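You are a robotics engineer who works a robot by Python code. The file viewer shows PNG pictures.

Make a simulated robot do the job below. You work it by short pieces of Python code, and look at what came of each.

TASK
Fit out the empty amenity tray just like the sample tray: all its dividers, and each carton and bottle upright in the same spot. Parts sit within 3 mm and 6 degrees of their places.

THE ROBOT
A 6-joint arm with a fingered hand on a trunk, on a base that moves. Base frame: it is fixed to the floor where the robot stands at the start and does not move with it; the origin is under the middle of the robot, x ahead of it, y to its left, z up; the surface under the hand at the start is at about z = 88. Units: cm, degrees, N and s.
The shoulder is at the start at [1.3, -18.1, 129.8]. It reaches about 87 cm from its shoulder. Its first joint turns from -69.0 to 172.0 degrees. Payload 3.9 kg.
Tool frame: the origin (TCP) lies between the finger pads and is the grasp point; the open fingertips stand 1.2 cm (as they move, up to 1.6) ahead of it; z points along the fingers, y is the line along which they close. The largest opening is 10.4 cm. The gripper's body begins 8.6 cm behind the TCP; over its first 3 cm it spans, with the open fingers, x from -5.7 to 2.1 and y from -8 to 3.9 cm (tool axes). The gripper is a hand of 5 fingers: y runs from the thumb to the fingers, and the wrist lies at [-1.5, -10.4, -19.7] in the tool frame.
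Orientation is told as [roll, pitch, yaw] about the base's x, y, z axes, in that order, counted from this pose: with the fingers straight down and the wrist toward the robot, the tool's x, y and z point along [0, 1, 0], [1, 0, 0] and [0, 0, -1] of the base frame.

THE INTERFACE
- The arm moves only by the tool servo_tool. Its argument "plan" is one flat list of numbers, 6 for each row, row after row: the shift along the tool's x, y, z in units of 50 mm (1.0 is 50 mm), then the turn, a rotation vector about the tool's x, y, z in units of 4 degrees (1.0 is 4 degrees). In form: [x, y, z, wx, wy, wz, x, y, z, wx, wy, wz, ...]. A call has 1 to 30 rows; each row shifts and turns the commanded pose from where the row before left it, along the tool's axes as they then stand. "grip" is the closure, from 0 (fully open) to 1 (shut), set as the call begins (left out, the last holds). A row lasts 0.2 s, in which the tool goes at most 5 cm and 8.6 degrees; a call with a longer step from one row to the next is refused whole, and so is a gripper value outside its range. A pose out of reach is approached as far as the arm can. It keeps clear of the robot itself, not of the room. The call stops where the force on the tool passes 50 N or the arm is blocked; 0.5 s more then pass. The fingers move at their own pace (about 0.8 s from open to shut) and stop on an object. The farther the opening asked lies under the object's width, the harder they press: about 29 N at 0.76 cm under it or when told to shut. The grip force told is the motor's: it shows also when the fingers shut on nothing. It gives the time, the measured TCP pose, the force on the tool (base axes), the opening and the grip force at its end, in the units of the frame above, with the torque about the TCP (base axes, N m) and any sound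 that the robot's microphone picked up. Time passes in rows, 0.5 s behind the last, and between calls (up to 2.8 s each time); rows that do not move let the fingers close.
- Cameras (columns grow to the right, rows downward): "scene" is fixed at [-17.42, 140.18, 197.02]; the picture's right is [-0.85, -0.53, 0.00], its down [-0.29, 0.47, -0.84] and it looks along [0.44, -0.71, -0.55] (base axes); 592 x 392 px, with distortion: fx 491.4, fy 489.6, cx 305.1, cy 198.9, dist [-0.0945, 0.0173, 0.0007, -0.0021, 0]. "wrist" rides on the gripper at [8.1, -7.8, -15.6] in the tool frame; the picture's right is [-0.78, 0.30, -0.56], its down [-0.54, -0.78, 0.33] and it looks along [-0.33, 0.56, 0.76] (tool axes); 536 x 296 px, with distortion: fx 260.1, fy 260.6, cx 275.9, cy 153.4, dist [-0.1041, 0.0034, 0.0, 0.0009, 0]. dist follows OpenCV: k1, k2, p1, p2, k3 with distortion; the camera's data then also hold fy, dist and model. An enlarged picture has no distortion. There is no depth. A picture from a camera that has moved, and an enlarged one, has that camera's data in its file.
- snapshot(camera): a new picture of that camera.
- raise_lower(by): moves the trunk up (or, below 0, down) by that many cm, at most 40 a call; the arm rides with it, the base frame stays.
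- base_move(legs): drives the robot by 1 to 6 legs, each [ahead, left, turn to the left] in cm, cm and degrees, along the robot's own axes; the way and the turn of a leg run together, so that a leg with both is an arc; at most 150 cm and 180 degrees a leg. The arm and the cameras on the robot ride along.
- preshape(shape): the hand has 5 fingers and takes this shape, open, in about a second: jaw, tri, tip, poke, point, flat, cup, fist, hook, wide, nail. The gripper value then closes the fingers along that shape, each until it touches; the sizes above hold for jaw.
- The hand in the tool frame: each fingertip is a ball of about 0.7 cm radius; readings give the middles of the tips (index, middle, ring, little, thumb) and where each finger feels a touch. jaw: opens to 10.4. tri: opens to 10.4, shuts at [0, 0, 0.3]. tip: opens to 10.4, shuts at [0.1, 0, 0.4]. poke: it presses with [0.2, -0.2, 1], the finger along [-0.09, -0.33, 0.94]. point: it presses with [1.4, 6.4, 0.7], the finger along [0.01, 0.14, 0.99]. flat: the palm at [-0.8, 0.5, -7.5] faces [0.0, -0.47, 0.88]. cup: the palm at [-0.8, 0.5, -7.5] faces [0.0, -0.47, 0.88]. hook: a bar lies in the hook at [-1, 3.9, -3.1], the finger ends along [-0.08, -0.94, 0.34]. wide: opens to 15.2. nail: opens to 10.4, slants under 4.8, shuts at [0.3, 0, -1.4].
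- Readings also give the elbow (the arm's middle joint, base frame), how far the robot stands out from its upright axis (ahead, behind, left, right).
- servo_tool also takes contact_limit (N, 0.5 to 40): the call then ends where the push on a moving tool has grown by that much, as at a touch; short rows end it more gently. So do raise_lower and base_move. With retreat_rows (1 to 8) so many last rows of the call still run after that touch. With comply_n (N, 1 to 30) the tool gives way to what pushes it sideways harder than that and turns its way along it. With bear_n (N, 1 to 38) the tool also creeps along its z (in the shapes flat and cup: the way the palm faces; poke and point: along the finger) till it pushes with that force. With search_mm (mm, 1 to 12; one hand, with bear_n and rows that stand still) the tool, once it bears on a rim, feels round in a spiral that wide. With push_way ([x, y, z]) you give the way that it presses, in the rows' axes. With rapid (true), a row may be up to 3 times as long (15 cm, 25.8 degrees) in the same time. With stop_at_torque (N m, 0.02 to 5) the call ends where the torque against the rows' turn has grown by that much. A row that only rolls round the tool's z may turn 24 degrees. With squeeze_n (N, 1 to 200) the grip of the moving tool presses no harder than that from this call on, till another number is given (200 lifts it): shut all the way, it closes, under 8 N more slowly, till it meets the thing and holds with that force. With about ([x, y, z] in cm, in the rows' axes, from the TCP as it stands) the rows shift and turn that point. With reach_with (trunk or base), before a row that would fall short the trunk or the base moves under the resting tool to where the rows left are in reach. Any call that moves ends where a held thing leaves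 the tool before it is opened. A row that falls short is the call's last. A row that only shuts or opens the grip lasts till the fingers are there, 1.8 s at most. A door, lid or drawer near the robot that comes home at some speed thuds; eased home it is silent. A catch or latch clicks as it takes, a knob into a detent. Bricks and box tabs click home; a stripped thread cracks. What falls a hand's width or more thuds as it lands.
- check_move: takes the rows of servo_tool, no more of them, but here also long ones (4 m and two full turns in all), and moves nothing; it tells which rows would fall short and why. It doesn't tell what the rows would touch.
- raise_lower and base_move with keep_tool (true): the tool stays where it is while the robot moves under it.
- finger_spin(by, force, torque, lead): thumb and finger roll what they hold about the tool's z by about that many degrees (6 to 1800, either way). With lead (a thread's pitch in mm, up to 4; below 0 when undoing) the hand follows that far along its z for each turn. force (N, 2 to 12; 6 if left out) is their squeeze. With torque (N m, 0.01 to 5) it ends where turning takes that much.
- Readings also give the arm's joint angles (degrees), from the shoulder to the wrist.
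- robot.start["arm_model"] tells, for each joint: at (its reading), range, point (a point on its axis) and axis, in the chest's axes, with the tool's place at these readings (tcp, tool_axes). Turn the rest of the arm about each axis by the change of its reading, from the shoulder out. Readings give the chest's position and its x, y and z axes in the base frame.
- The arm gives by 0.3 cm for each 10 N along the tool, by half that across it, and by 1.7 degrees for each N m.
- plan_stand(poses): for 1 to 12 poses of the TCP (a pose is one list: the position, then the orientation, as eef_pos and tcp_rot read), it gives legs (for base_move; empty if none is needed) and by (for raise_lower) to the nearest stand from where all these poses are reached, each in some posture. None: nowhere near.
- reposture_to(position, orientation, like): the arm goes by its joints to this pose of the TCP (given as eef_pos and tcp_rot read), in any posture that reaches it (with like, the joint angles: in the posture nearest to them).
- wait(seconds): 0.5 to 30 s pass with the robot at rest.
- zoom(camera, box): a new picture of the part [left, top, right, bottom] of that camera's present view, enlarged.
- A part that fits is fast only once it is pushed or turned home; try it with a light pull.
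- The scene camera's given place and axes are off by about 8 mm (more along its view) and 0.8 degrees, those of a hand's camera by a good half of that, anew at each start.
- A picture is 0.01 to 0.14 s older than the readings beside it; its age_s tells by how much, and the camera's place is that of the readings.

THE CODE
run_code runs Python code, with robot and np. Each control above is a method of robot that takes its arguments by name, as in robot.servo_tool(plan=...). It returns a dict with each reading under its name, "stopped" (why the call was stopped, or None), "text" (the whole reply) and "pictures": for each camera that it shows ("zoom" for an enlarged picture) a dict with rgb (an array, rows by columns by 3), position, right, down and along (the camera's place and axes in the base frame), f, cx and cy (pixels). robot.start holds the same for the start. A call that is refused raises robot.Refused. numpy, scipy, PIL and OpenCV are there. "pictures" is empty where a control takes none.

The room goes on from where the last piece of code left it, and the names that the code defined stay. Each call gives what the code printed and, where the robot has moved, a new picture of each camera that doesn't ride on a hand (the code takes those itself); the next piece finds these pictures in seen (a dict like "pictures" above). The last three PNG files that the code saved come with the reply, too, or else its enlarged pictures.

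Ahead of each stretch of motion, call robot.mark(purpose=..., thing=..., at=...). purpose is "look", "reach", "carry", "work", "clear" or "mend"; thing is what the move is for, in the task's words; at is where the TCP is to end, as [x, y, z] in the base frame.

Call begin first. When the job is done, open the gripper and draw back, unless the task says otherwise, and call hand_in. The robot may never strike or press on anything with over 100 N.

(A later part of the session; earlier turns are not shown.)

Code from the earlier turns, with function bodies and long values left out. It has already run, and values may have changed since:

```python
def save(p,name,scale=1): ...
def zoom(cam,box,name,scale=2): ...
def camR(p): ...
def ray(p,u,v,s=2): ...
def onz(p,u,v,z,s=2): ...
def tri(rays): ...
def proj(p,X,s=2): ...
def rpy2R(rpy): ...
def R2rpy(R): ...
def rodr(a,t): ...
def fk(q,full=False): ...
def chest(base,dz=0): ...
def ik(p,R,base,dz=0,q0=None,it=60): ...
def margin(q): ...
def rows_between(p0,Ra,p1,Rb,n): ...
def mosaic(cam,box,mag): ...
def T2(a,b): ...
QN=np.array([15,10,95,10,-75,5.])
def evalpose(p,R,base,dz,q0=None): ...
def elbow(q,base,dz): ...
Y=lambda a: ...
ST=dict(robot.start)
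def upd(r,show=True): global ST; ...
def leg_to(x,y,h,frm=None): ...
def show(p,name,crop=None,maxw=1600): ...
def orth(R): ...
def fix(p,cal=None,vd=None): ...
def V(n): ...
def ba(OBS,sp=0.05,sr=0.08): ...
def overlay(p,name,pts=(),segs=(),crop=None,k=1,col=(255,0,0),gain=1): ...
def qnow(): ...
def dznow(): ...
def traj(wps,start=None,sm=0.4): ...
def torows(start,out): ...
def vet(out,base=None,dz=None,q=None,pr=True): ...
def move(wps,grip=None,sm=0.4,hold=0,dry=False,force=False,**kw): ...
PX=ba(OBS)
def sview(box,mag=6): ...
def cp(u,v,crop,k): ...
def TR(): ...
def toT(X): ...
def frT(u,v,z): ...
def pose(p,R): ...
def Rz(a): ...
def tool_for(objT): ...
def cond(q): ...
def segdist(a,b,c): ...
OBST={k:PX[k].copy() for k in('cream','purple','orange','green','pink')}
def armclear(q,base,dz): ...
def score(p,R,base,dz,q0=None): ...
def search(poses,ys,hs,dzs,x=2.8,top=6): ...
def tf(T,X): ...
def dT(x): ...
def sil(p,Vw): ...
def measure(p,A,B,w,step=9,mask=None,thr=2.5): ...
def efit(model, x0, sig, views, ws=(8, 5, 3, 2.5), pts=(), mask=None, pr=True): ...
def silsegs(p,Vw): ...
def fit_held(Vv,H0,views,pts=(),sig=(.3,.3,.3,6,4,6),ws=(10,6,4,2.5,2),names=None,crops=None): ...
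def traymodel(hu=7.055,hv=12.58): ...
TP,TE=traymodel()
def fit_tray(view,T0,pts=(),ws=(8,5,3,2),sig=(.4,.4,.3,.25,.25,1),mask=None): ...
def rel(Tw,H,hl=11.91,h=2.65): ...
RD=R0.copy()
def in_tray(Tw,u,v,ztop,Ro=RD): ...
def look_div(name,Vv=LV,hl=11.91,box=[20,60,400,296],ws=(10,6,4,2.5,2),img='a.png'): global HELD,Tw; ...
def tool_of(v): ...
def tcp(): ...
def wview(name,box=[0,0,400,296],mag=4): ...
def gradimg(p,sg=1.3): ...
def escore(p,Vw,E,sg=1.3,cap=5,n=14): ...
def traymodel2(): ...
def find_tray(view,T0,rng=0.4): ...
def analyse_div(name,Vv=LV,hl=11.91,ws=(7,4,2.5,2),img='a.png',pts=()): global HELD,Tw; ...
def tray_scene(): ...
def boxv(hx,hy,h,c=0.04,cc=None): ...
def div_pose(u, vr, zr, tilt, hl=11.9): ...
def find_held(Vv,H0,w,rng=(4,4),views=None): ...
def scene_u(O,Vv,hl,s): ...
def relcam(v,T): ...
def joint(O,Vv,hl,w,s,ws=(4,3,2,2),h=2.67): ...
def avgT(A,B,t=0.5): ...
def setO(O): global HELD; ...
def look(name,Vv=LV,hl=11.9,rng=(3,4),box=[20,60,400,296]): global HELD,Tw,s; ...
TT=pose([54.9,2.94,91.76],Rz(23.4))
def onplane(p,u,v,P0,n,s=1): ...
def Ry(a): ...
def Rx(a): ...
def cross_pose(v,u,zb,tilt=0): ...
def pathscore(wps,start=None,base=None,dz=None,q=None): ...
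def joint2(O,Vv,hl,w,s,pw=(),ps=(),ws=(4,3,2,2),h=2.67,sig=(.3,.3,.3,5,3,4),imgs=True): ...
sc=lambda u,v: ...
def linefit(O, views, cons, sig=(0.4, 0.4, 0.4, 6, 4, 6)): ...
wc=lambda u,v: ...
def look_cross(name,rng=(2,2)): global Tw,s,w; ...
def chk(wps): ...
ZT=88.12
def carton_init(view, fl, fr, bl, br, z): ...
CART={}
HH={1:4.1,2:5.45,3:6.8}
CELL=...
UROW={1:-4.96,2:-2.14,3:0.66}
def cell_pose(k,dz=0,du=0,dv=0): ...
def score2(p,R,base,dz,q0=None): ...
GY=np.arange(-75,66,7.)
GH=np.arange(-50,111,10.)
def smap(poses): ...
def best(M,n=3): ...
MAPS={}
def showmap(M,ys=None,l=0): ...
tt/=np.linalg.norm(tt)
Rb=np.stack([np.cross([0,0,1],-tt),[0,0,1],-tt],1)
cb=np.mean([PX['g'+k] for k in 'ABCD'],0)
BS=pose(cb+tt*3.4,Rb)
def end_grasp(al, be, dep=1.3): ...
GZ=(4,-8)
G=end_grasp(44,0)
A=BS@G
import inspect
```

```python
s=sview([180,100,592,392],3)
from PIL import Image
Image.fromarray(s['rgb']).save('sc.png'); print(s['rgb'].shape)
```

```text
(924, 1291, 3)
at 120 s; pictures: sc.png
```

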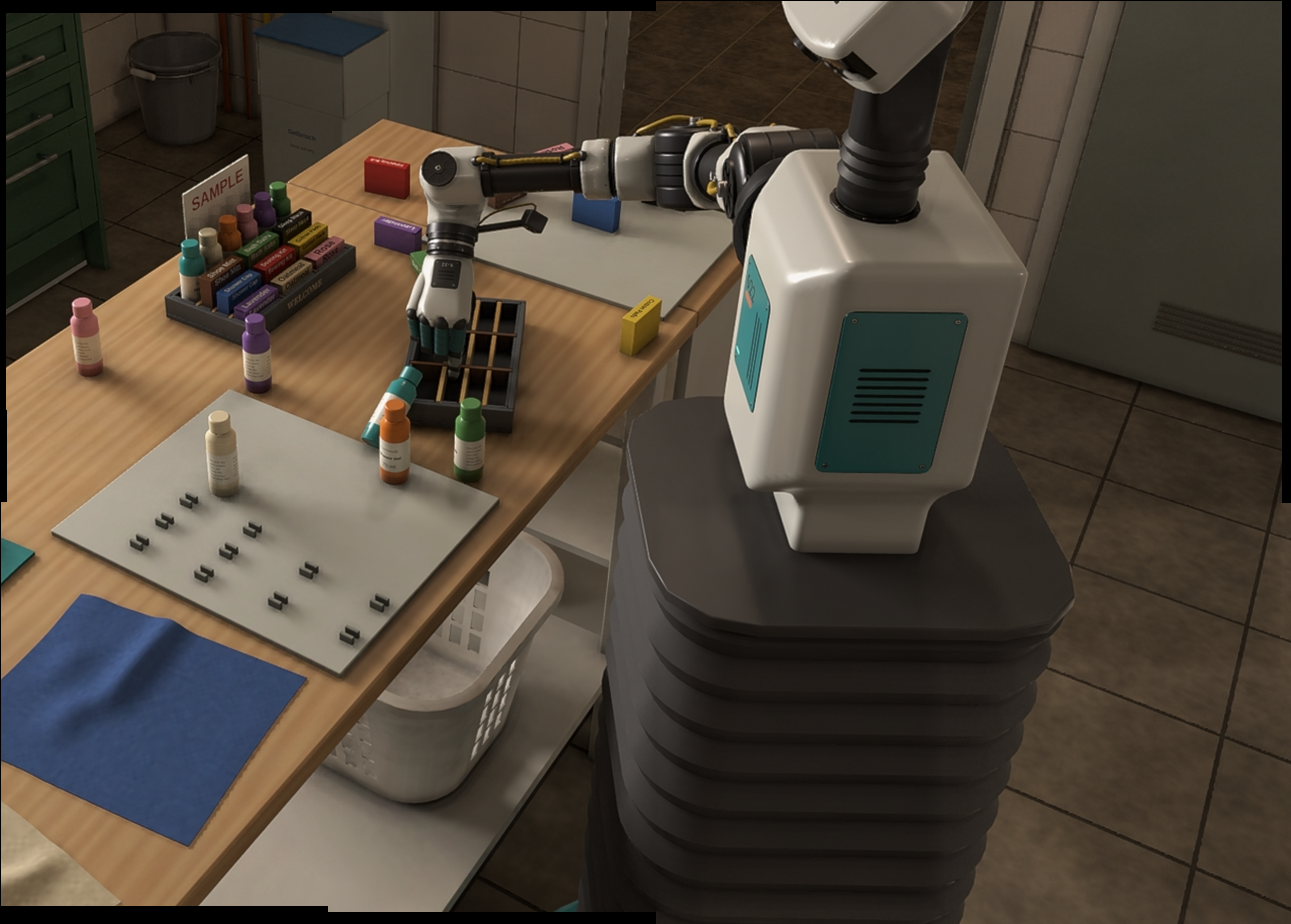

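```python
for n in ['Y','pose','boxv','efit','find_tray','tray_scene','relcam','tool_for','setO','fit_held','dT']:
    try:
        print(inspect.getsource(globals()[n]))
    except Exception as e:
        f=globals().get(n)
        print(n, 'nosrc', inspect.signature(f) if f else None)
print(robot.start['arm_model'])
print(GY,GH,GZ,QN)
```

```text
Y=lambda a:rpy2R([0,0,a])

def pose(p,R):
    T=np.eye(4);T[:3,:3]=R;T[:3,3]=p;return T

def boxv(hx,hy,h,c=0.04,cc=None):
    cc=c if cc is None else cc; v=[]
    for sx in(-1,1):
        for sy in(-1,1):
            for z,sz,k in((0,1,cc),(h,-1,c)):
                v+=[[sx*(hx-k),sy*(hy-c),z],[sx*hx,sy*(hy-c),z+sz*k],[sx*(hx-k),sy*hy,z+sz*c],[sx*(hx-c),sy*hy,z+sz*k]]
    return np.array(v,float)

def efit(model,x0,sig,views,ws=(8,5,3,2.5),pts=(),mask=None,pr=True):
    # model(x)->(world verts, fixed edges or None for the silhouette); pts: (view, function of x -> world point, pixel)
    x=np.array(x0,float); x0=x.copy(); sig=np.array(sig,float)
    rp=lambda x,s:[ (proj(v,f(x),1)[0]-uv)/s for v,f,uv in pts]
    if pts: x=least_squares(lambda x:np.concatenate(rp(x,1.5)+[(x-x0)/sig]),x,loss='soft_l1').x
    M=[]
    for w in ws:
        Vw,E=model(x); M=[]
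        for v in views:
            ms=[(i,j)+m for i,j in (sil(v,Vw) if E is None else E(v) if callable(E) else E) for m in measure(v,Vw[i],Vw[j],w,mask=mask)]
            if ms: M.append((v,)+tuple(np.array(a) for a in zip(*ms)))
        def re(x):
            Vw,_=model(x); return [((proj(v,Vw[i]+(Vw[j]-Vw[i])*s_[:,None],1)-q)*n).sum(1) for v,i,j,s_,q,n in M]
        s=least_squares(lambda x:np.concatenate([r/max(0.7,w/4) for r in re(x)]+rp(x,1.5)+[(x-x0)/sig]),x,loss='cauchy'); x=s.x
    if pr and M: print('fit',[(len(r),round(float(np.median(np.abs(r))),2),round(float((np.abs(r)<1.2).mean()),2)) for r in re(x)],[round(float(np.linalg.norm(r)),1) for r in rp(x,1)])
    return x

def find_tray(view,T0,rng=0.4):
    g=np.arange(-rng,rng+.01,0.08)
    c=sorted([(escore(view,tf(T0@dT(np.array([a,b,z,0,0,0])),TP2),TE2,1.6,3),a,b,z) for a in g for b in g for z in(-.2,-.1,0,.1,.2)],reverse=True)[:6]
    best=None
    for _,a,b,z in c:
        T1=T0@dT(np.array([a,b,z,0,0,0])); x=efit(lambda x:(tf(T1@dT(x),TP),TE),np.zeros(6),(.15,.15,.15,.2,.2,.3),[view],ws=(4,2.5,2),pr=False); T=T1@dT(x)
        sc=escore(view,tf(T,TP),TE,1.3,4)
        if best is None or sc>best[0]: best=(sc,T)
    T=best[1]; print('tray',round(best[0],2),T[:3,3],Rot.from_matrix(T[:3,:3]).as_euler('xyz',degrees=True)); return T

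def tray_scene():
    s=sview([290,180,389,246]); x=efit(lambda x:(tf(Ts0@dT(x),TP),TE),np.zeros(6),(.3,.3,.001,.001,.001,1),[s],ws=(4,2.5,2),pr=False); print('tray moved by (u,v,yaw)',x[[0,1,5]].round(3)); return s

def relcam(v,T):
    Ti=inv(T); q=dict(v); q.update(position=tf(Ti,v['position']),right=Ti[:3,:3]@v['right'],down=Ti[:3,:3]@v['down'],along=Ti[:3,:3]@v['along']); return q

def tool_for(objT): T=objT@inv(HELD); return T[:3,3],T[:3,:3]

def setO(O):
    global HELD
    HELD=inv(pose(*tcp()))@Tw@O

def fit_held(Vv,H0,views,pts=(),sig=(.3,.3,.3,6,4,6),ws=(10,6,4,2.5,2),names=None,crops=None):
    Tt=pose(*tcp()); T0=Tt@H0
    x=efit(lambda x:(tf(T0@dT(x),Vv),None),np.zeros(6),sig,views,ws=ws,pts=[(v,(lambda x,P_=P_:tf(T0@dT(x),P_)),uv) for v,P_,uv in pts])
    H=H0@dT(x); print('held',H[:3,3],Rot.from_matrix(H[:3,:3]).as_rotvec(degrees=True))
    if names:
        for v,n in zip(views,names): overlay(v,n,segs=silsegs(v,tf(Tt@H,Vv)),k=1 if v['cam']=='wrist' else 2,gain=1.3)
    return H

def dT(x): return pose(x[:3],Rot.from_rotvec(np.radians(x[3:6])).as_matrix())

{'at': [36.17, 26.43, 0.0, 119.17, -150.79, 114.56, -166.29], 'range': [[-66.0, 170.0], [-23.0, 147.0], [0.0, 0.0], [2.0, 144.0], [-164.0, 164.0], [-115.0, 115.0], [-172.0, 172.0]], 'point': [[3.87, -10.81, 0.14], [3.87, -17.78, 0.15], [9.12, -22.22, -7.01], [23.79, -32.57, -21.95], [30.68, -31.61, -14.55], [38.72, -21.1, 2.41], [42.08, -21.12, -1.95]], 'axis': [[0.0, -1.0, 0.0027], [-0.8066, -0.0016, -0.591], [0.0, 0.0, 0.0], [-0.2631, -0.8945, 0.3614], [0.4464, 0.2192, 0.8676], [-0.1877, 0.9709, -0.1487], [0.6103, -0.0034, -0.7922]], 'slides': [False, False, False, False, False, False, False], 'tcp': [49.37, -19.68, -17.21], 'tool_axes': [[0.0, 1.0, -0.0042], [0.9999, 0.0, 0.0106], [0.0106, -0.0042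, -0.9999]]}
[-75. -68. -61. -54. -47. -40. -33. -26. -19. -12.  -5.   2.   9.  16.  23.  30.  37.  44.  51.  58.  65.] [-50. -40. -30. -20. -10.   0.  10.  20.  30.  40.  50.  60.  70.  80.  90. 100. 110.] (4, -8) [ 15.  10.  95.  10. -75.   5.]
at 120 s; pictures: none, as the robot has not moved
```

```python
print(MAPS.keys())
for k in ['Lavender','Oatmeal','Rose','Shower Cap','Sewing Kit','Cotton Pads','Shoe Mitt','Sleep Mask']:
    pk,pl=MAPS[k,0]
    print(k,'pick dz4'); showmap(pk,l=0)
print('place Oatmeal dz4'); showmap(MAPS['Oatmeal',0][1],l=0)
print('place Oatmeal dz-3'); showmap(MAPS['Oatmeal',0][1],l=1)
for uv in [(1040,350),(1290,420),(960,330),(630,230),(600,660)]:
    print(uv,onz(s,*uv,0,1).round(0))
```

```text
.    .    .    .    .    .  0.4  1.5  1.8  1.3  1.7    .    .    .    .    .
 -54    .    .    .    .    .    .  0.1  1.1  1.5  1.5  1.7    .    .    .    .    .    .
 -47    .    .    .    .    .    .  0.9  1.0  1.5  1.6  0.7    .    .    .    .    .    .
 -40    .    .    .    .    .  0.7  0.7  1.0  1.9  1.3    .    .    .    .    .    .    .
 -33    .    .    .    .  0.5  0.5  0.6  1.4  1.7    .    .    .    .    .    .    .    .
 -26    .    .    .  0.4  0.5  0.3  0.7  2.0  1.0    .    .    .    .    .    .    .    .
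 -19    .    .    .  0.5  0.4  0.4  1.0  1.8    .    .    .    .    .    .    .    .    .
 -12    .    .    .    .  0.5  0.4  1.1  1.4    .    .    .    .    .    .    .    .    .
  -5    .    .    .    .    .  0.5  1.0  1.2    .    .    .    .    .    .    .    .    .
   2    .    .    .    .    .    .  0.5  0.9    .    .    .    .    .    .    .    .    .
Sewing Kit pick dz4
      -50  -40  -30  -20  -10    0   10   20   30   40   50   60   70   80   90  100  110
Cotton Pads pick dz4
      -50  -40  -30  -20  -10    0   10   20   30   40   50   60   70   80   90  100  110
 -75    .    .    .    .    .    .    .    .    .    .    .    .    .    .    .    .  0.6
 -68    .    .    .    .    .    .    .    .    .    .    .    .    .    .  0.7  1.3  1.2
 -61    .    .    .    .    .    .    .    .    .    .    .    .  0.1  0.0  0.8  1.5    .
 -54    .    .    .    .    .    .    .    .    .    .    .    .    .  0.1  1.8    .    .
 -47    .    .    .    .    .    .    .    .    .    .    .    .    .  1.1  0.7    .    .
 -40    .    .    .    .    .    .    .    .    .    .    .    .  0.1  1.1    .    .    .
 -33    .    .    .    .    .    .    .    .    .    .    .    .  1.3    .    .    .    .
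 -26    .    .    .    .    .    .    .    .    .    .    .  0.8    .    .    .    .    .
  -5    .    .    .    .    .    .    .    .    .  0.5    .    .    .    .    .    .    .
Shoe Mitt pick dz4
      -50  -40  -30  -20  -10    0   10   20   30   40   50   60   70   80   90  100  110
 -75    .    .    .    .    .    .    .    .    .    .    .  0.3  1.5  1.9  1.3    .    .
 -68    .    .    .    .    .    .    .    .    .    .  1.3  2.0  2.0  1.6    .    .    .
 -61    .    .    .    .    .    .    .    .  0.5  1.7  2.3  2.1  1.6  0.0    .    .    .
 -54    .    .    .    .    .    .    .  0.5  1.4  2.5  2.2  1.7  1.0    .    .    .    .
 -47    .    .    .    .    .    .  0.1  1.0  2.0  2.2  1.6  1.5    .    .    .    .    .
 -40    .    .    .    .    .    .  0.7  1.6  2.4  1.7  1.8    .    .    .    .    .    .
 -33    .    .    .    .    .  0.4  1.3  2.4  2.0  1.7  0.7    .    .    .    .    .    .
 -26    .    .    .    .  0.2  1.1  2.1  2.5  1.9  1.5    .    .    .    .    .    .    .
 -19    .    .    .    .  0.8  1.8  2.6  2.4  2.1    .    .    .    .    .    .    .    .
 -12    .    .    .    .  0.9  2.0  2.5  2.5  1.6    .    .    .    .    .    .    .    .
  -5    .    .    .    .    .  1.6  2.2  2.2  0.9    .    .    .    .    .    .    .    .
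   2    .    .    .    .    .  0.7  1.6  1.8  0.0    .    .    .    .    .    .    .    .
   9    .    .    .    .    .    .  0.5  1.2  0.3    .    .    .    .    .    .    .    .
Sleep Mask pick dz4
      -50  -40  -30  -20  -10    0   10   20   30   40   50   60   70   80   90  100  110
 -75    .    .    .    .    .    .    .    .  0.6  1.1  1.2  1.3    .    .    .    .    .
 -68    .    .    .    .    .    .    .  0.2  0.6  1.0  1.2  0.0    .    .    .    .    .
 -61    .    .    .    .    .    .    .  0.1  0.5  1.5  0.8    .    .    .    .    .    .
 -54    .    .    .    .    .    .    .  0.0  1.3  1.1    .    .    .    .    .    .    .
 -47    .    .    .    .    .    .    .  0.7  1.4    .    .    .    .    .    .    .    .
 -40    .    .    .    .    .    .  0.0  1.8  0.0    .    .    .    .    .    .    .    .
 -33    .    .    .    .    .    .  0.7  1.3    .    .    .    .    .    .    .    .    .
 -26    .    .    .    .    .    .  1.2  0.7    .    .    .    .    .    .    .    .    .
 -19    .    .    .    .    .    .  1.5    .    .    .    .    .    .    .    .    .    .
 -12    .    .    .    .    .    .  1.2    .    .    .    .    .    .    .    .    .    .
  -5    .    .    .    .    .    .  0.5  0.5    .    .    .    .    .    .    .    .    .
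place Oatmeal dz4
      -50  -40  -30  -20  -10    0   10   20   30   40   50   60   70   80   90  100  110
 -61    .    .    .    .    .    .    .    .    .    .    .    .    .    .  1.0  1.7  1.8
 -54    .    .    .    .    .    .    .    .    .    .    .    .  1.2  2.0  2.3  2.1  1.0
 -47    .    .    .    .    .    .    .    .    .    .  0.1  1.0  2.0  1.9  1.5  1.5    .
 -40    .    .    .    .    .    .    .    .    .    .  0.1  1.1  1.8  1.2  1.1    .    .
 -33    .    .    .    .    .    .    .    .    .    .  0.3  0.7  1.2  0.8  0.6    .    .
 -26    .    .    .    .    .    .    .    .    .    .    .  0.5  0.8  1.0    .    .    .
 -19    .    .    .    .    .    .    .    .    .    .    .  1.1  1.1    .    .    .    .
 -12    .    .    .    .    .    .    .    .    .    .  0.5  1.0    .    .    .    .    .
  -5    .    .    .    .    .    .    .    .    .  0.3  0.8    .    .    .    .    .    .
   2    .    .    .    .    .    .    .    .  0.5  0.8    .    .    .    .    .    .    .
   9    .    .    .    .    .    .    .  1.0  0.9    .    .    .    .    .    .    .    .
  16    .    .    .    .    .    .  1.4  1.3    .    .    .    .    .    .    .    .    .
  23    .    .    .  0.1  0.6  1.8  1.6    .    .    .    .    .    .    .    .    .    .
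  30    .    .  0.4  1.4  2.2  2.1  1.0    .    .    .    .    .    .    .    .    .    .
  37    .  0.4  1.4  2.3  2.6  2.0    .    .    .    .    .    .    .    .    .    .    .
  44    .  1.0  1.9  2.4  2.5  1.8    .    .    .    .    .    .    .    .    .    .    .
  51    .    .  0.4  1.6  1.9  1.6    .    .    .    .    .    .    .    .    .    .    .
  58    .    .    .    .  0.8  1.2  0.4    .    .    .    .    .    .    .    .    .    .
place Oatmeal dz-3
      -50  -40  -30  -20  -10    0   10   20   30   40   50   60   70   80   90  100  110
 -68    .    .    .    .    .    .    .    .    .    .    .    .    .    .    .    .  1.1
 -61    .    .    .    .    .    .    .    .    .    .    .    .    .  0.5  1.6  1.8  1.3
 -54    .    .    .    .    .    .    .    .    .    .    .  0.7  1.8  1.7  0.9  0.3    .
 -47    .    .    .    .    .    .    .    .    .    .    .  0.9  1.1  0.2    .  0.9    .
 -40    .    .    .    .    .    .    .    .    .    .  0.0  1.1  0.1    .    .    .    .
 -33    .    .    .    .    .    .    .    .    .    .  0.2  1.0    .    .    .    .    .
 -26    .    .    .    .    .    .    .    .    .    .  0.0  0.3    .    .    .    .    .
 -12    .    .    .    .    .    .    .    .    .    .  0.3    .    .    .    .    .    .
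  -5    .    .    .    .    .    .    .    .    .  0.5    .    .    .    .    .    .    .
   2    .    .    .    .    .    .    .    .  0.6    .    .    .    .    .    .    .    .
   9    .    .    .    .    .    .    .  0.7  0.1    .    .    .    .    .    .    .    .
  16    .    .    .    .    .  0.3  0.9  0.6    .    .    .    .    .    .    .    .    .
  23    .    .    .  0.2  0.8  1.0  1.2    .    .    .    .    .    .    .    .    .    .
  30    .    .  0.3  1.0  1.1  1.7    .    .    .    .    .    .    .    .    .    .    .
  37    .  0.3  1.4  1.3  1.7  1.5    .    .    .    .    .    .    .    .    .    .    .
  44  0.2  1.1  1.9  1.7  2.3  1.3    .    .    .    .    .    .    .    .    .    .    .
  51    .    .  1.3  2.0  2.1  1.3    .    .    .    .    .    .    .    .    .    .    .
  58    .    .    .  0.5  1.3  1.2    .    .    .    .    .    .    .    .    .    .    .
  65    .    .    .    .    .    .  0.5    .    .    .    .    .    .    .    .    .    .
(1040, 350) [   1. -187.    0.]
(1290, 420) [ -52. -187.    0.]
(960, 330) [  20. -186.    0.]
(630, 230) [ 108. -190.    0.]
(600, 660) [ 49. -41.  -0.]
at 120 s; pictures: none, as the robot has not moved
```

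```python
for k in ['Lavender','Oatmeal','Rose','Shower Cap']:
    pk,pl=MAPS[k,0]
    for l in (0,1):
        print(k,'pick',l); M=pk.copy(); M[GY>-25]=-9; M[GY<-69]=-9; showmap(M,l=l)
for k in ['Shower Cap','Shoe Mitt','Sleep Mask','Rose']:
    pk,pl=MAPS[k,0]
    for l in (0,1):
        print(k,'place',l); M=pl.copy(); M[GY>-25]=-9; showmap(M,l=l)
```

```text
.    .  0.7  0.2    .  0.4    .    .    .    .    .    .    .
 -40    .    .    .    .    .  0.6  0.5  0.1  0.7    .    .    .    .    .    .    .    .
 -33    .    .    .    .  0.6  0.9  0.4  0.7    .    .    .    .    .    .    .    .    .
 -26    .    .    .  0.5  1.4  0.9  0.9  1.2    .    .    .    .    .    .    .    .    .
Rose pick 0
      -50  -40  -30  -20  -10    0   10   20   30   40   50   60   70   80   90  100  110
 -68    .    .    .    .    .    .    .    .    .    .    .    .    .  0.5    .    .    .
 -61    .    .    .    .    .    .    .    .    .    .    .    .  0.6  0.4    .    .    .
 -54    .    .    .    .    .    .    .    .    .    .    .    .  0.7    .    .    .    .
 -47    .    .    .    .    .    .    .    .    .    .    .  0.3  0.3    .    .    .    .
 -40    .    .    .    .    .    .    .    .    .    .    .  0.4    .    .    .    .    .
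Rose pick 1
      -50  -40  -30  -20  -10    0   10   20   30   40   50   60   70   80   90  100  110
 -68    .    .    .    .    .    .    .    .    .    .    .    .    .  0.5    .    .    .
 -61    .    .    .    .    .    .    .    .    .    .    .    .  0.6    .    .    .    .
 -40    .    .    .    .    .    .    .    .    .    .    .  0.4    .    .    .    .    .
Shower Cap pick 0
      -50  -40  -30  -20  -10    0   10   20   30   40   50   60   70   80   90  100  110
 -68    .    .    .    .    .    .    .    .  0.9  2.0  1.8  1.4  1.4    .    .    .    .
 -61    .    .    .    .    .    .    .  0.4  1.5  1.8  1.3  1.7    .    .    .    .    .
 -54    .    .    .    .    .    .  0.1  1.1  1.5  1.5  1.7    .    .    .    .    .    .
 -47    .    .    .    .    .    .  0.9  1.0  1.5  1.6  0.7    .    .    .    .    .    .
 -40    .    .    .    .    .  0.7  0.7  1.0  1.9  1.3    .    .    .    .    .    .    .
 -33    .    .    .    .  0.5  0.5  0.6  1.4  1.7    .    .    .    .    .    .    .    .
 -26    .    .    .  0.4  0.5  0.3  0.7  2.0  1.0    .    .    .    .    .    .    .    .
Shower Cap pick 1
      -50  -40  -30  -20  -10    0   10   20   30   40   50   60   70   80   90  100  110
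 -68    .    .    .    .    .    .    .    .  0.8  0.7    .    .  0.7    .    .    .    .
 -61    .    .    .    .    .    .    .  0.3  0.7    .    .  1.1    .    .    .    .    .
 -54    .    .    .    .    .    .    .  0.6  0.0    .  0.3    .    .    .    .    .    .
 -47    .    .    .    .    .    .  0.2  0.2    .    .    .    .    .    .    .    .    .
 -40    .    .    .    .    .    .    .  0.2    .  0.7    .    .    .    .    .    .    .
 -33    .    .    .    .    .    .    .  0.5  1.4    .    .    .    .    .    .    .    .
 -26    .    .    .  0.2    .    .  0.1  1.2  0.2    .    .    .    .    .    .    .    .
Shower Cap place 0
      -50  -40  -30  -20  -10    0   10   20   30   40   50   60   70   80   90  100  110
 -54    .    .    .    .    .    .    .    .    .    .    .    .    .    .  0.7  1.6  1.8
 -47    .    .    .    .    .    .    .    .    .    .    .    .  1.0  1.9  2.4  2.3  1.2
 -40    .    .    .    .    .    .    .    .    .    .  0.0  0.9  1.9  2.2  1.8  1.6    .
 -33    .    .    .    .    .    .    .    .    .    .  0.0  1.0  2.1  1.4  1.1    .    .
 -26    .    .    .    .    .    .    .    .    .    .  0.1  0.8  1.3  0.9  0.8    .    .
Shower Cap place 1
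      -50  -40  -30  -20  -10    0   10   20   30   40   50   60   70   80   90  100  110
 -61    .    .    .    .    .    .    .    .    .    .    .    .    .    .    .    .  0.9
 -54    .    .    .    .    .    .    .    .    .    .    .    .    .    .  1.4  1.9  1.5
 -47    .    .    .    .    .    .    .    .    .    .    .    .  1.6  2.2  1.3  0.5  0.4
 -40    .    .    .    .    .    .    .    .    .    .    .  0.8  1.5  0.6    .  0.6    .
 -33    .    .    .    .    .    .    .    .    .    .    .  0.9  0.4    .    .    .    .
 -26    .    .    .    .    .    .    .    .    .    .  0.0  1.2    .    .    .    .    .
Shoe Mitt place 0
      -50  -40  -30  -20  -10    0   10   20   30   40   50   60   70   80   90  100  110
 -54    .    .    .    .    .    .    .    .    .    .    .    .    .    .    .  1.2  1.5
 -47    .    .    .    .    .    .    .    .    .    .    .    .    .  1.5  2.1  2.2  1.1
 -40    .    .    .    .    .    .    .    .    .    .    .  1.1  2.2  2.6  2.0  1.5    .
 -33    .    .    .    .    .    .    .    .    .    .  0.3  1.3  2.3  1.7  1.5    .    .
 -26    .    .    .    .    .    .    .    .    .    .  0.5  1.5  1.3  0.9  0.6    .    .
Shoe Mitt place 1
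      -50  -40  -30  -20  -10    0   10   20   30   40   50   60   70   80   90  100  110
 -54    .    .    .    .    .    .    .    .    .    .    .    .    .    .  0.8  1.6  1.5
 -47    .    .    .    .    .    .    .    .    .    .    .    .  1.1  1.9  1.9  1.0  0.5
 -40    .    .    .    .    .    .    .    .    .    .  0.2  1.1  1.9  1.1  0.2  1.1    .
 -33    .    .    .    .    .    .    .    .    .    .  0.2  1.3  0.5    .    .    .    .
 -26    .    .    .    .    .    .    .    .    .    .  0.4  0.7    .    .    .    .    .
Sleep Mask place 0
      -50  -40  -30  -20  -10    0   10   20   30   40   50   60   70   80   90  100  110
 -68    .    .    .    .    .    .    .    .    .    .    .    .    .    .    .    .  1.0
 -61    .    .    .    .    .    .    .    .    .    .    .    .    .  0.6  1.6  1.8  0.8
 -54    .    .    .    .    .    .    .    .    .    .    .  0.6  1.8  2.3  2.3  1.2    .
 -47    .    .    .    .    .    .    .    .    .  0.2  1.0  2.0  2.6  1.9  1.6    .    .
 -40    .    .    .    .    .    .    .    .    .  0.3  1.3  2.2  1.5  1.5    .    .    .
 -33    .    .    .    .    .    .    .    .    .  0.6  1.8  1.4  1.0  0.4    .    .    .
 -26    .    .    .    .    .    .    .    .  0.0  1.0  1.4  1.0  1.0    .    .    .    .
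Sleep Mask place 1
      -50  -40  -30  -20  -10    0   10   20   30   40   50   60   70   80   90  100  110
 -68    .    .    .    .    .    .    .    .    .    .    .    .    .    .    .  1.0  1.2
 -61    .    .    .    .    .    .    .    .    .    .    .    .    .  1.3  1.9  1.7    .
 -54    .    .    .    .    .    .    .    .    .    .    .  1.4  2.1  1.4  0.8  0.7    .
 -47    .    .    .    .    .    .    .    .    .  0.1  1.0  1.7  0.8  0.1  0.9    .    .
 -40    .    .    .    .    .    .    .    .    .  0.2  1.3  0.4    .    .    .    .    .
 -33    .    .    .    .    .    .    .    .    .  0.5  0.3    .    .    .    .    .    .
 -26    .    .    .    .    .    .    .    .    .  0.7    .    .    .    .    .    .    .
Rose place 0
      -50  -40  -30  -20  -10    0   10   20   30   40   50   60   70   80   90  100  110
 -68    .    .    .    .    .    .    .    .    .    .    .    .    .    .  0.5  1.5  1.6
 -61    .    .    .    .    .    .    .    .    .    .    .    .  0.8  1.8  2.3  2.1  0.7
 -54    .    .    .    .    .    .    .    .    .    .  0.4  1.3  2.4  2.0  1.6  1.3    .
 -47    .    .    .    .    .    .    .    .    .    .  0.5  1.6  1.6  1.3  1.6    .    .
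 -40    .    .    .    .    .    .    .    .    .    .  0.8  1.4  1.0  0.8    .    .    .
 -33    .    .    .    .    .    .    .    .    .    .  0.4  1.2  0.8  0.7    .    .    .
 -26    .    .    .    .    .    .    .    .    .    .  0.4  0.9  1.0    .    .    .    .
Rose place 1
      -50  -40  -30  -20  -10    0   10   20   30   40   50   60   70   80   90  100  110
 -75    .    .    .    .    .    .    .    .    .    .    .    .    .    .    .    .  0.8
 -68    .    .    .    .    .    .    .    .    .    .    .    .    .    .  1.4  1.8  1.4
 -61    .    .    .    .    .    .    .    .    .    .    .    .  1.6  1.8  1.0  0.6    .
 -54    .    .    .    .    .    .    .    .    .    .  0.3  1.3  1.1  0.4    .  0.4    .
 -47    .    .    .    .    .    .    .    .    .    .  0.4  0.9    .    .  0.1    .    .
 -40    .    .    .    .    .    .    .    .    .    .  0.7  0.2    .    .    .    .    .
 -33    .    .    .    .    .    .    .    .    .    .  0.8    .    .    .    .    .    .
at 120 s; pictures: none, as the robot has not moved
```

```python
def gpose(tilt=0,dep=0.6,dx=0):
    R_=Ry(tilt); return pose(np.array([dx,0,dep])-R_@[0,0,0.3],R_)
def PR(T): return T[:3,3].copy(),T[:3,:3].copy()
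def upT(T,h): T=T.copy(); T[2,3]+=h; return T
def kposes(k,tilt=0):
    G=gpose(tilt); A=CART[k]['T']@G; B=TT@cell_pose(k)@G
    return [PR(A),PR(upT(A,7))],[PR(B),PR(upT(B,6))]
def sc_at(poses,y,h,dz,x=3.2):
    q=None;m=9
    for p_,R_ in poses:
        s_,q=score2(p_,R_,[x,y,h],dz,q); m=min(m,s_)
        if m<0: break
    return m
import time; t0=time.time()
for k in ['Lavender','Rose','Cotton Pads','Sewing Kit']:
    res=[]
    for tilt in (0,-12):
        pk,pl=kposes(k,tilt)
        for dz in (5,1,-3):
            for y in range(-66,-25,5):
                for h in range(55,101,5):
                    a=sc_at(pk,y,h,dz)
                    if a>0.2: res.append((round(min(a,sc_at(pl,y,h,dz)),2),tilt,dz,y,h))
    res.sort(reverse=True); print(k)
    for dz in (5,1,-3): print('  ',[r for r in res if r[2]==dz and r[1]==0][:3],[r for r in res if r[2]==dz and r[1]!=0][:2])
    print(time.time()-t0)
```

```text
Lavender
   [(np.float64(0.58), 0, 5, -26, 70), (np.float64(0.52), 0, 5, -31, 70), (np.float64(0.5), 0, 5, -31, 75)] [(np.float64(1.16), -12, 5, -41, 70), (np.float64(1.05), -12, 5, -31, 65)]
   [(np.float64(0.74), 0, 1, -31, 65), (np.float64(0.72), 0, 1, -36, 70), (np.float64(0.66), 0, 1, -31, 70)] [(np.float64(1.2), -12, 1, -41, 70), (np.float64(1.13), -12, 1, -46, 75)]
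   [(np.float64(0.89), 0, -3, -31, 65), (np.float64(0.82), 0, -3, -36, 70), (np.float64(0.82), 0, -3, -36, 65)] [(np.float64(1.3), -12, -3, -46, 70), (np.float64(1.08), -12, -3, -41, 70)]
7.399923324584961
Rose
   [(np.float64(0.68), 0, 5, -56, 70), (np.float64(0.65), 0, 5, -61, 75), (np.float64(0.63), 0, 5, -51, 65)] [(np.float64(0.9), -12, 5, -51, 60), (np.float64(0.77), -12, 5, -46, 55)]
   [(np.float64(0.71), 0, 1, -61, 70), (np.float64(0.7), 0, 1, -51, 65), (np.float64(0.57), 0, 1, -56, 70)] [(np.float64(0.79), -12, 1, -51, 60), (np.float64(0.77), -12, 1, -46, 55)]
   [(np.float64(0.55), 0, -3, -61, 70), (np.float64(0.53), 0, -3, -51, 65), (np.float64(0.28), 0, -3, -41, 60)] [(np.float64(1.0), -12, -3, -56, 60), (np.float64(0.73), -12, -3, -46, 55)]
14.88203477859497
Cotton Pads
   [(np.float64(1.54), 0, 5, -61, 95), (np.float64(1.48), 0, 5, -56, 90), (np.float64(1.44), 0, 5, -61, 100)] [(np.float64(1.96), -12, 5, -56, 85), (np.float64(1.92), -12, 5, -51, 80)]
   [(np.float64(1.36), 0, 1, -61, 95), (np.float64(1.35), 0, 1, -56, 90), (np.float64(1.32), 0, 1, -66, 100)] [(np.float64(1.54), -12, 1, -61, 90), (np.float64(1.43), -12, 1, -56, 85)]
   [(np.float64(1.13), 0, -3, -61, 95), (np.float64(1.11), 0, -3, -61, 100), (np.float64(1.04), 0, -3, -66, 100)] [(np.float64(1.22), -12, -3, -66, 100), (np.float64(1.18), -12, -3, -61, 95)]
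20.746145486831665
Sewing Kit
   [] []
   [] []
   [] []
26.517088890075684
at 120 s; pictures: none, as the robot has not moved
```

```python
ST.pop('_T',None)
p,R=tcp()
wps=[(p,R,1),(p+[0,0,0.01],R,0.03),(p+[0,0,3.2],R,10),(np.array([61,6,98.5]),Y(100),14)]
print(chk(wps)); print(pathscore(wps))
start,out=traj(wps)
print([o[0].round(2).tolist() for o in out])
```

```text
every row is in reach
(array([28.7,  4. , 10.1]), 9)
[[54.01, 7.03, 91.1], [54.01, 7.03, 91.11], [54.01, 7.03, 91.64], [54.08, 7.02, 92.96], [54.92, 6.9, 94.56], [56.72, 6.63, 95.93], [58.86, 6.32, 97.21], [60.4, 6.09, 98.14], [61.0, 6.0, 98.5]]
at 120 s; pictures: scene
```

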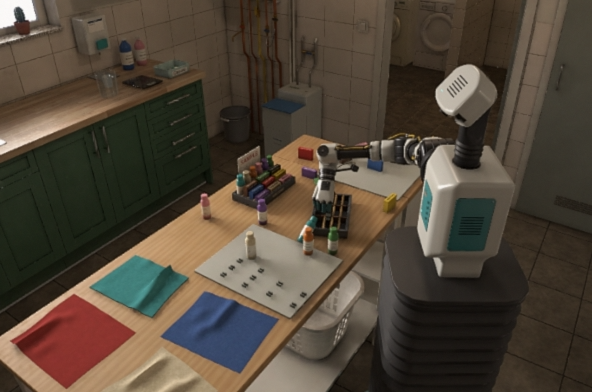

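```python
robot.mark(purpose="clear",thing="cross divider",at=[61,6,98.5])
r=move(wps,grip=0.86)
s=tray_scene(); show(s,'a.png')
for tilt in (0,-6,-12):
    pk,pl=kposes('Lavender',tilt)
    print(tilt,[(y,h,round(sc_at(pk,y,h,3.9),2),round(sc_at(pl,y,h,3.9),2)) for y in (-41,-36,-31) for h in (65,70,75)])
```

```text
rows 9 min margin 29 at 8, max dq 5, lowest elbow [ 30.56  -6.04 120.46] end q [  6.  70.  75. 106. -86. -84.]
stop None t 123.2 p [61.05, 6.03, 98.7] rot [-0.1, 0.1, 100.0] F [0.3, -0.1, -0.1] M [-0.01, 0.0, -0.01] gap 1.37 gf 0.1
   q [7.3, 69.1, 0.0, 76.1, 104.5, -87.2, -83.1] base [3.55, 34.18, 30.5] trunk [-43.9, 1.8] {}
   err [0.05 0.03 0.2 ] [-0.08 -0.12  0.  ]
tray moved by (u,v,yaw) [ 0.    0.02 -0.01]
0 [(-41, 65, -9, np.float64(1.1)), (-41, 70, -9, np.float64(1.62)), (-41, 75, np.float64(0.0), np.float64(2.18)), (-36, 65, -9, np.float64(1.17)), (-36, 70, np.float64(0.39), np.float64(1.74)), (-36, 75, np.float64(0.6), np.float64(1.95)), (-31, 65, np.float64(0.42), np.float64(0.89)), (-31, 70, np.float64(0.63), np.float64(1.2)), (-31, 75, np.float64(0.4), np.float64(1.42))]
-6 [(-41, 65, np.float64(0.38), np.float64(1.01)), (-41, 70, np.float64(0.78), np.float64(1.51)), (-41, 75, np.float64(0.89), np.float64(2.05)), (-36, 65, np.float64(0.9), np.float64(1.06)), (-36, 70, np.float64(0.98), np.float64(1.6)), (-36, 75, np.float64(0.49), np.float64(2.13)), (-31, 65, np.float64(1.01), np.float64(1.0)), (-31, 70, np.float64(0.62), np.float64(1.26)), (-31, 75, -9, np.float64(1.62))]
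-12 [(-41, 65, np.float64(1.13), np.float64(0.94)), (-41, 70, np.float64(1.21), np.float64(1.42)), (-41, 75, np.float64(0.86), np.float64(1.94)), (-36, 65, np.float64(1.29), np.float64(0.97)), (-36, 70, np.float64(0.93), np.float64(1.49)), (-36, 75, -9, np.float64(2.05)), (-31, 65, np.float64(1.02), np.float64(1.03)), (-31, 70, np.float64(0.02), np.float64(1.36)), (-31, 75, -9, np.float64(1.65))]
at 123 s; pictures: scene, a.png
```

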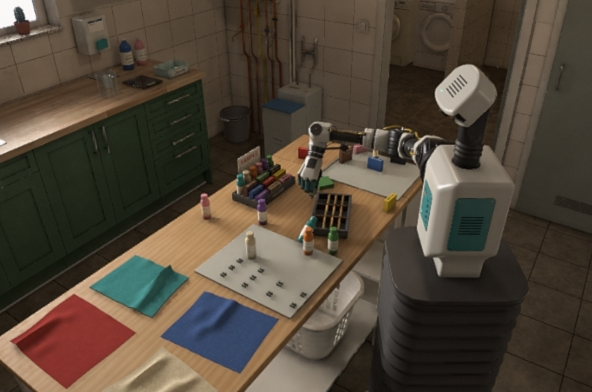

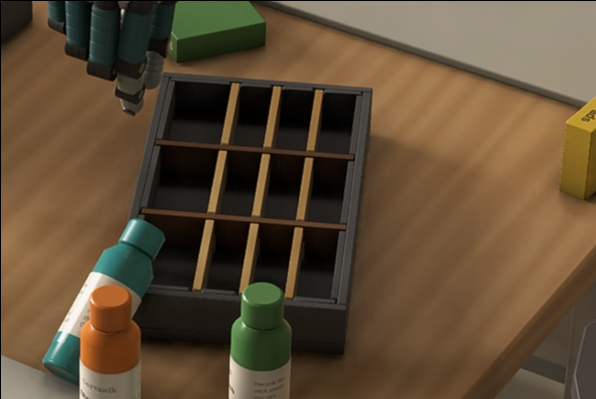

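```python
robot.mark(purpose="reach",thing="Lavender carton",at=[78.35,-19.33,91.9])
leg=leg_to(3.2,-37,69); print(leg)
r=upd(robot.base_move(legs=[leg]))
r=upd(robot.preshape(shape='tri')); print(r['fingertips'])
w=wview('W33',[0,0,536,296],3); show(w,'a.png')
```

```text
[-55.59303176540681, -46.595657179931536, 38.5]
stop None t 129.1 p [65.12, -24.1, 98.54] rot [-0.2, 0.0, 137.9] F [-0.3, 0.6, -0.4] M [-0.01, 0.0, -0.01] gap 1.37 gf 0.1
   q [7.1, 69.2, 0.0, 76.4, 104.6, -87.0, -83.0] base [1.99, -37.05, 68.2] trunk [-43.9, 1.8] {}
stop None t 130.0 p [65.08, -23.98, 98.51] rot [-0.2, 0.0, 137.9] F [-0.5, 0.0, -0.3] M [0.04, 0.03, 0.02] gap 9.45 gf 0.1
   q [7.2, 69.1, 0.0, 76.2, 104.5, -87.1, -83.1] base [1.98, -37.03, 68.2] trunk [-43.9, 1.8] {}
[[0.81, 5.52, 0.45], [-0.9, 5.36, 0.36], [-2.49, -0.72, -5.57], [-3.57, -0.86, -6.19], [-0.04, -5.86, 0.2]]
a.png scaled 0.7608178792201616
at 132 s; pictures: scene, a.png
```

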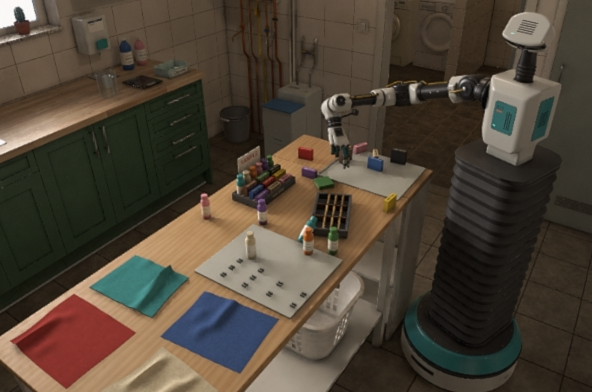

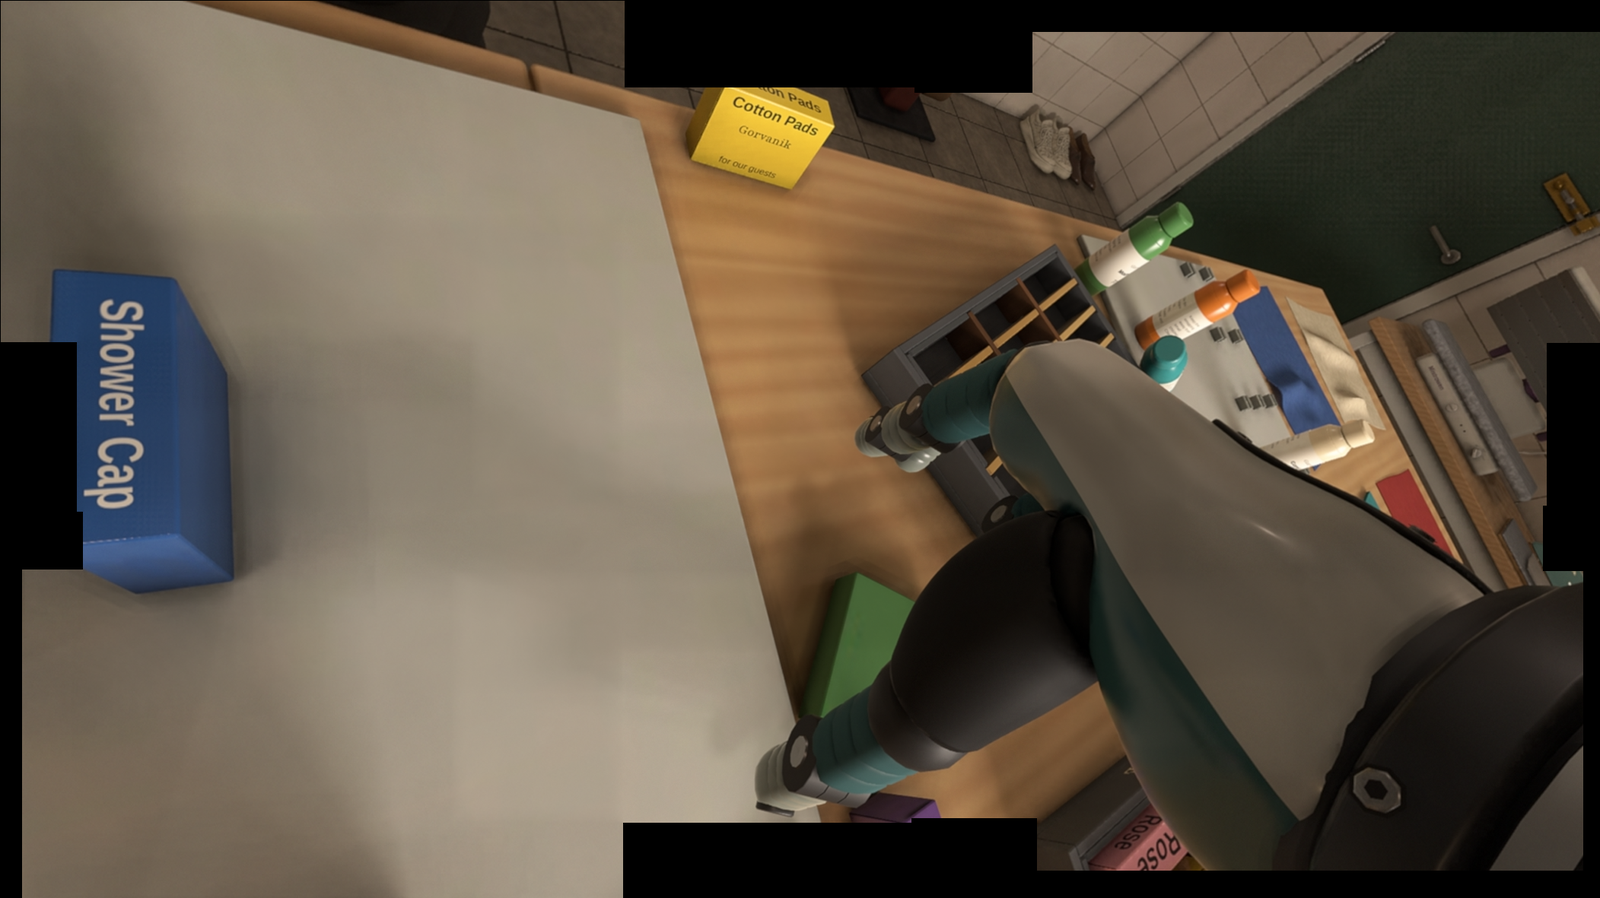

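```python
w=V('W33')
CV=lambda k:boxv(3.48,0.98,HH[CELL[k][0]],0.04)
segs=[(tf(TT,TP)[i],tf(TT,TP)[j],(0,255,0)) for i,j in TE]
for k in ['Shower Cap','Cotton Pads','Lavender']: segs+=silsegs(w,tf(CART[k]['T'],CV(k)))
overlay(w,'a.png',segs=segs,crop=(0,0,1700,1150),gain=1.3)
bx,by,bh=ST['robot x, y, heading']
for tilt in (0,-6,-9,-12):
    pk,pl=kposes('Lavender',tilt); print(tilt,sc_at(pk,by,bh,3.9,bx),sc_at(pl,by,bh,3.9,bx),[score(*p_,[bx,by,bh],3.9,qnow())[0] for p_ in pk])
```

```text
0 -9 1.6656001944288978 [(-99, 0, 0), (np.float64(36.54964050624317), np.float64(2.174128840821275), np.float64(19.145652487690512))]
-6 0.598174587072969 1.5367206882111706 [(np.float64(36.260594093097026), np.float64(2.3839050711313488), np.float64(12.193213773471541)), (np.float64(44.79440875572989), np.float64(3.9908332580165427), np.float64(17.02733011216229))]
-9 0.9055526505375333 1.4802008013801147 [(np.float64(45.49165731811036), np.float64(3.623485503701112), np.float64(12.134453298166306)), (np.float64(49.1928015817504), np.float64(4.4220760359792335), np.float64(16.70973097691956))]
-12 1.1048238704295907 1.4287740162490687 [(np.float64(51.97964758194608), np.float64(4.419524020245552), np.float64(12.020786400763171)), (np.float64(53.71783410915333), np.float64(4.687526060098346), np.float64(16.664151514581405))]
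at 132 s; pictures: a.png
```

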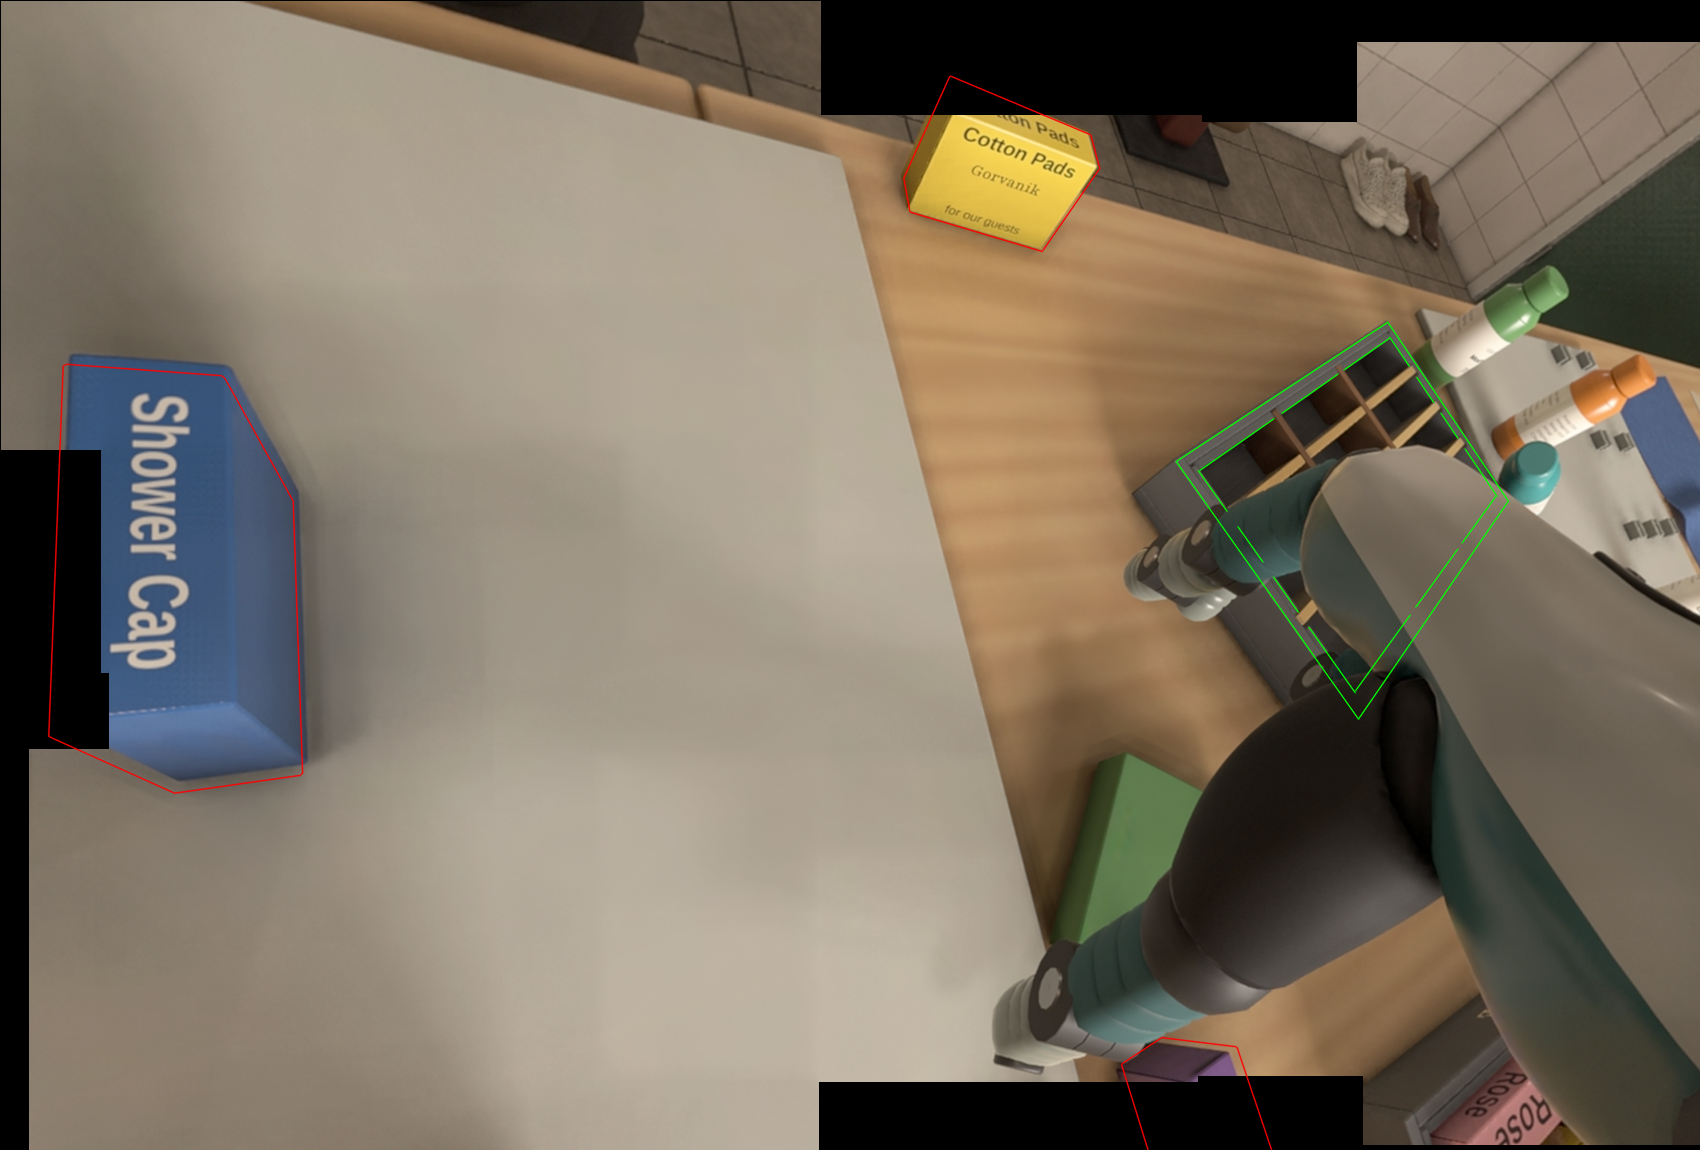

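```python
ST.pop('_T',None)
k='Lavender'; G=gpose(-9); A=CART[k]['T']@G
wps=[PR(upT(A,5)),PR(upT(A,3))+(10,)]
print(chk(wps),pathscore(wps))
r=move(wps,grip=0.5); print(r['fingertips'])
def fit_cart(k,w,T0=None,sig=(.4,.4,.1,.3,.3,3),name='a.png',ws=(10,6,4,2.5,2)):
    T0=CART[k]['T'] if T0 is None else T0
    x=efit(lambda x:(tf(T0@dT(x),CV(k)),None),np.zeros(6),sig,[w],ws=ws); T=T0@dT(x); print('dx',x.round(2),'T',T[:3,3].round(2),R2rpy(T[:3,:3]).round(1))
    if name: overlay(w,name,segs=silsegs(w,tf(T,CV(k)))+[s_+((0,255,0),) for s_ in silsegs(w,tf(T0,CV(k)))],gain=1.4)
    return T
wview('W34'); w=V('W34'); T1=fit_cart(k,w)
```

```text
every row is in reach (array([28. ,  4.2, 15.1]), 10)
rows 10 min margin 28 at 0, max dq 5, lowest elbow [ 48.42 -43.14 118.12] end q [ 24.  56.  55.  75. -64. -60.]
stop None t 137.0 p [78.16, -19.34, 95.22] rot [-9.0, 0.1, 91.3] F [-0.4, 0.0, 0.4] M [-0.02, -0.01, -0.03] gap 5.14 gf 0.1
   q [22.3, 56.7, 0.0, 58.6, 75.0, -63.8, -57.2] base [1.98, -37.03, 68.2] trunk [-43.9, 1.8] {}
   err [-0.14 -0.01  0.3 ] [-0.1  -0.    0.13]
[[0.94, 3.32, 0.34], [-0.88, 3.23, 0.41], [-2.44, -0.7, -5.45], [-3.56, -0.75, -6.16], [-0.01, -3.34, 0.3]]
fit [(96, 0.31, 0.86)] []
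dx [-0.   -0.19  0.22 -1.19 -0.81  0.26] T [ 78.36 -19.52  92.  ] [-0.8 -1.2 90.9]
at 137 s; pictures: scene
```

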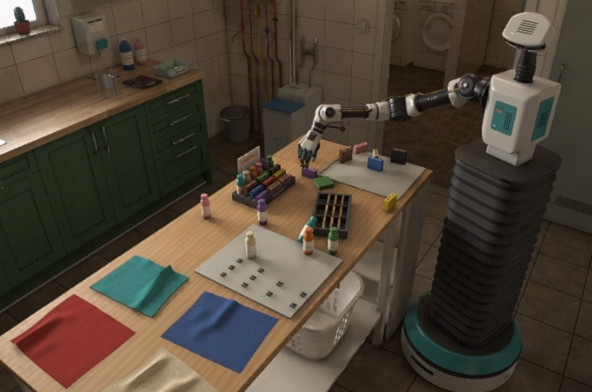

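```python
overlay(w,'a.png',segs=silsegs(w,tf(T1,CV(k))),gain=1.4,crop=(500,300,1500,1100),k=1.5); print(w['rgb'].shape, ST['_T'][:3,3], ST['eef_pos'])
```

```text
(1575, 2040, 3) [ 78.32 -19.56  95.15] [78.16, -19.34, 95.22]
at 137 s; pictures: a.png
```

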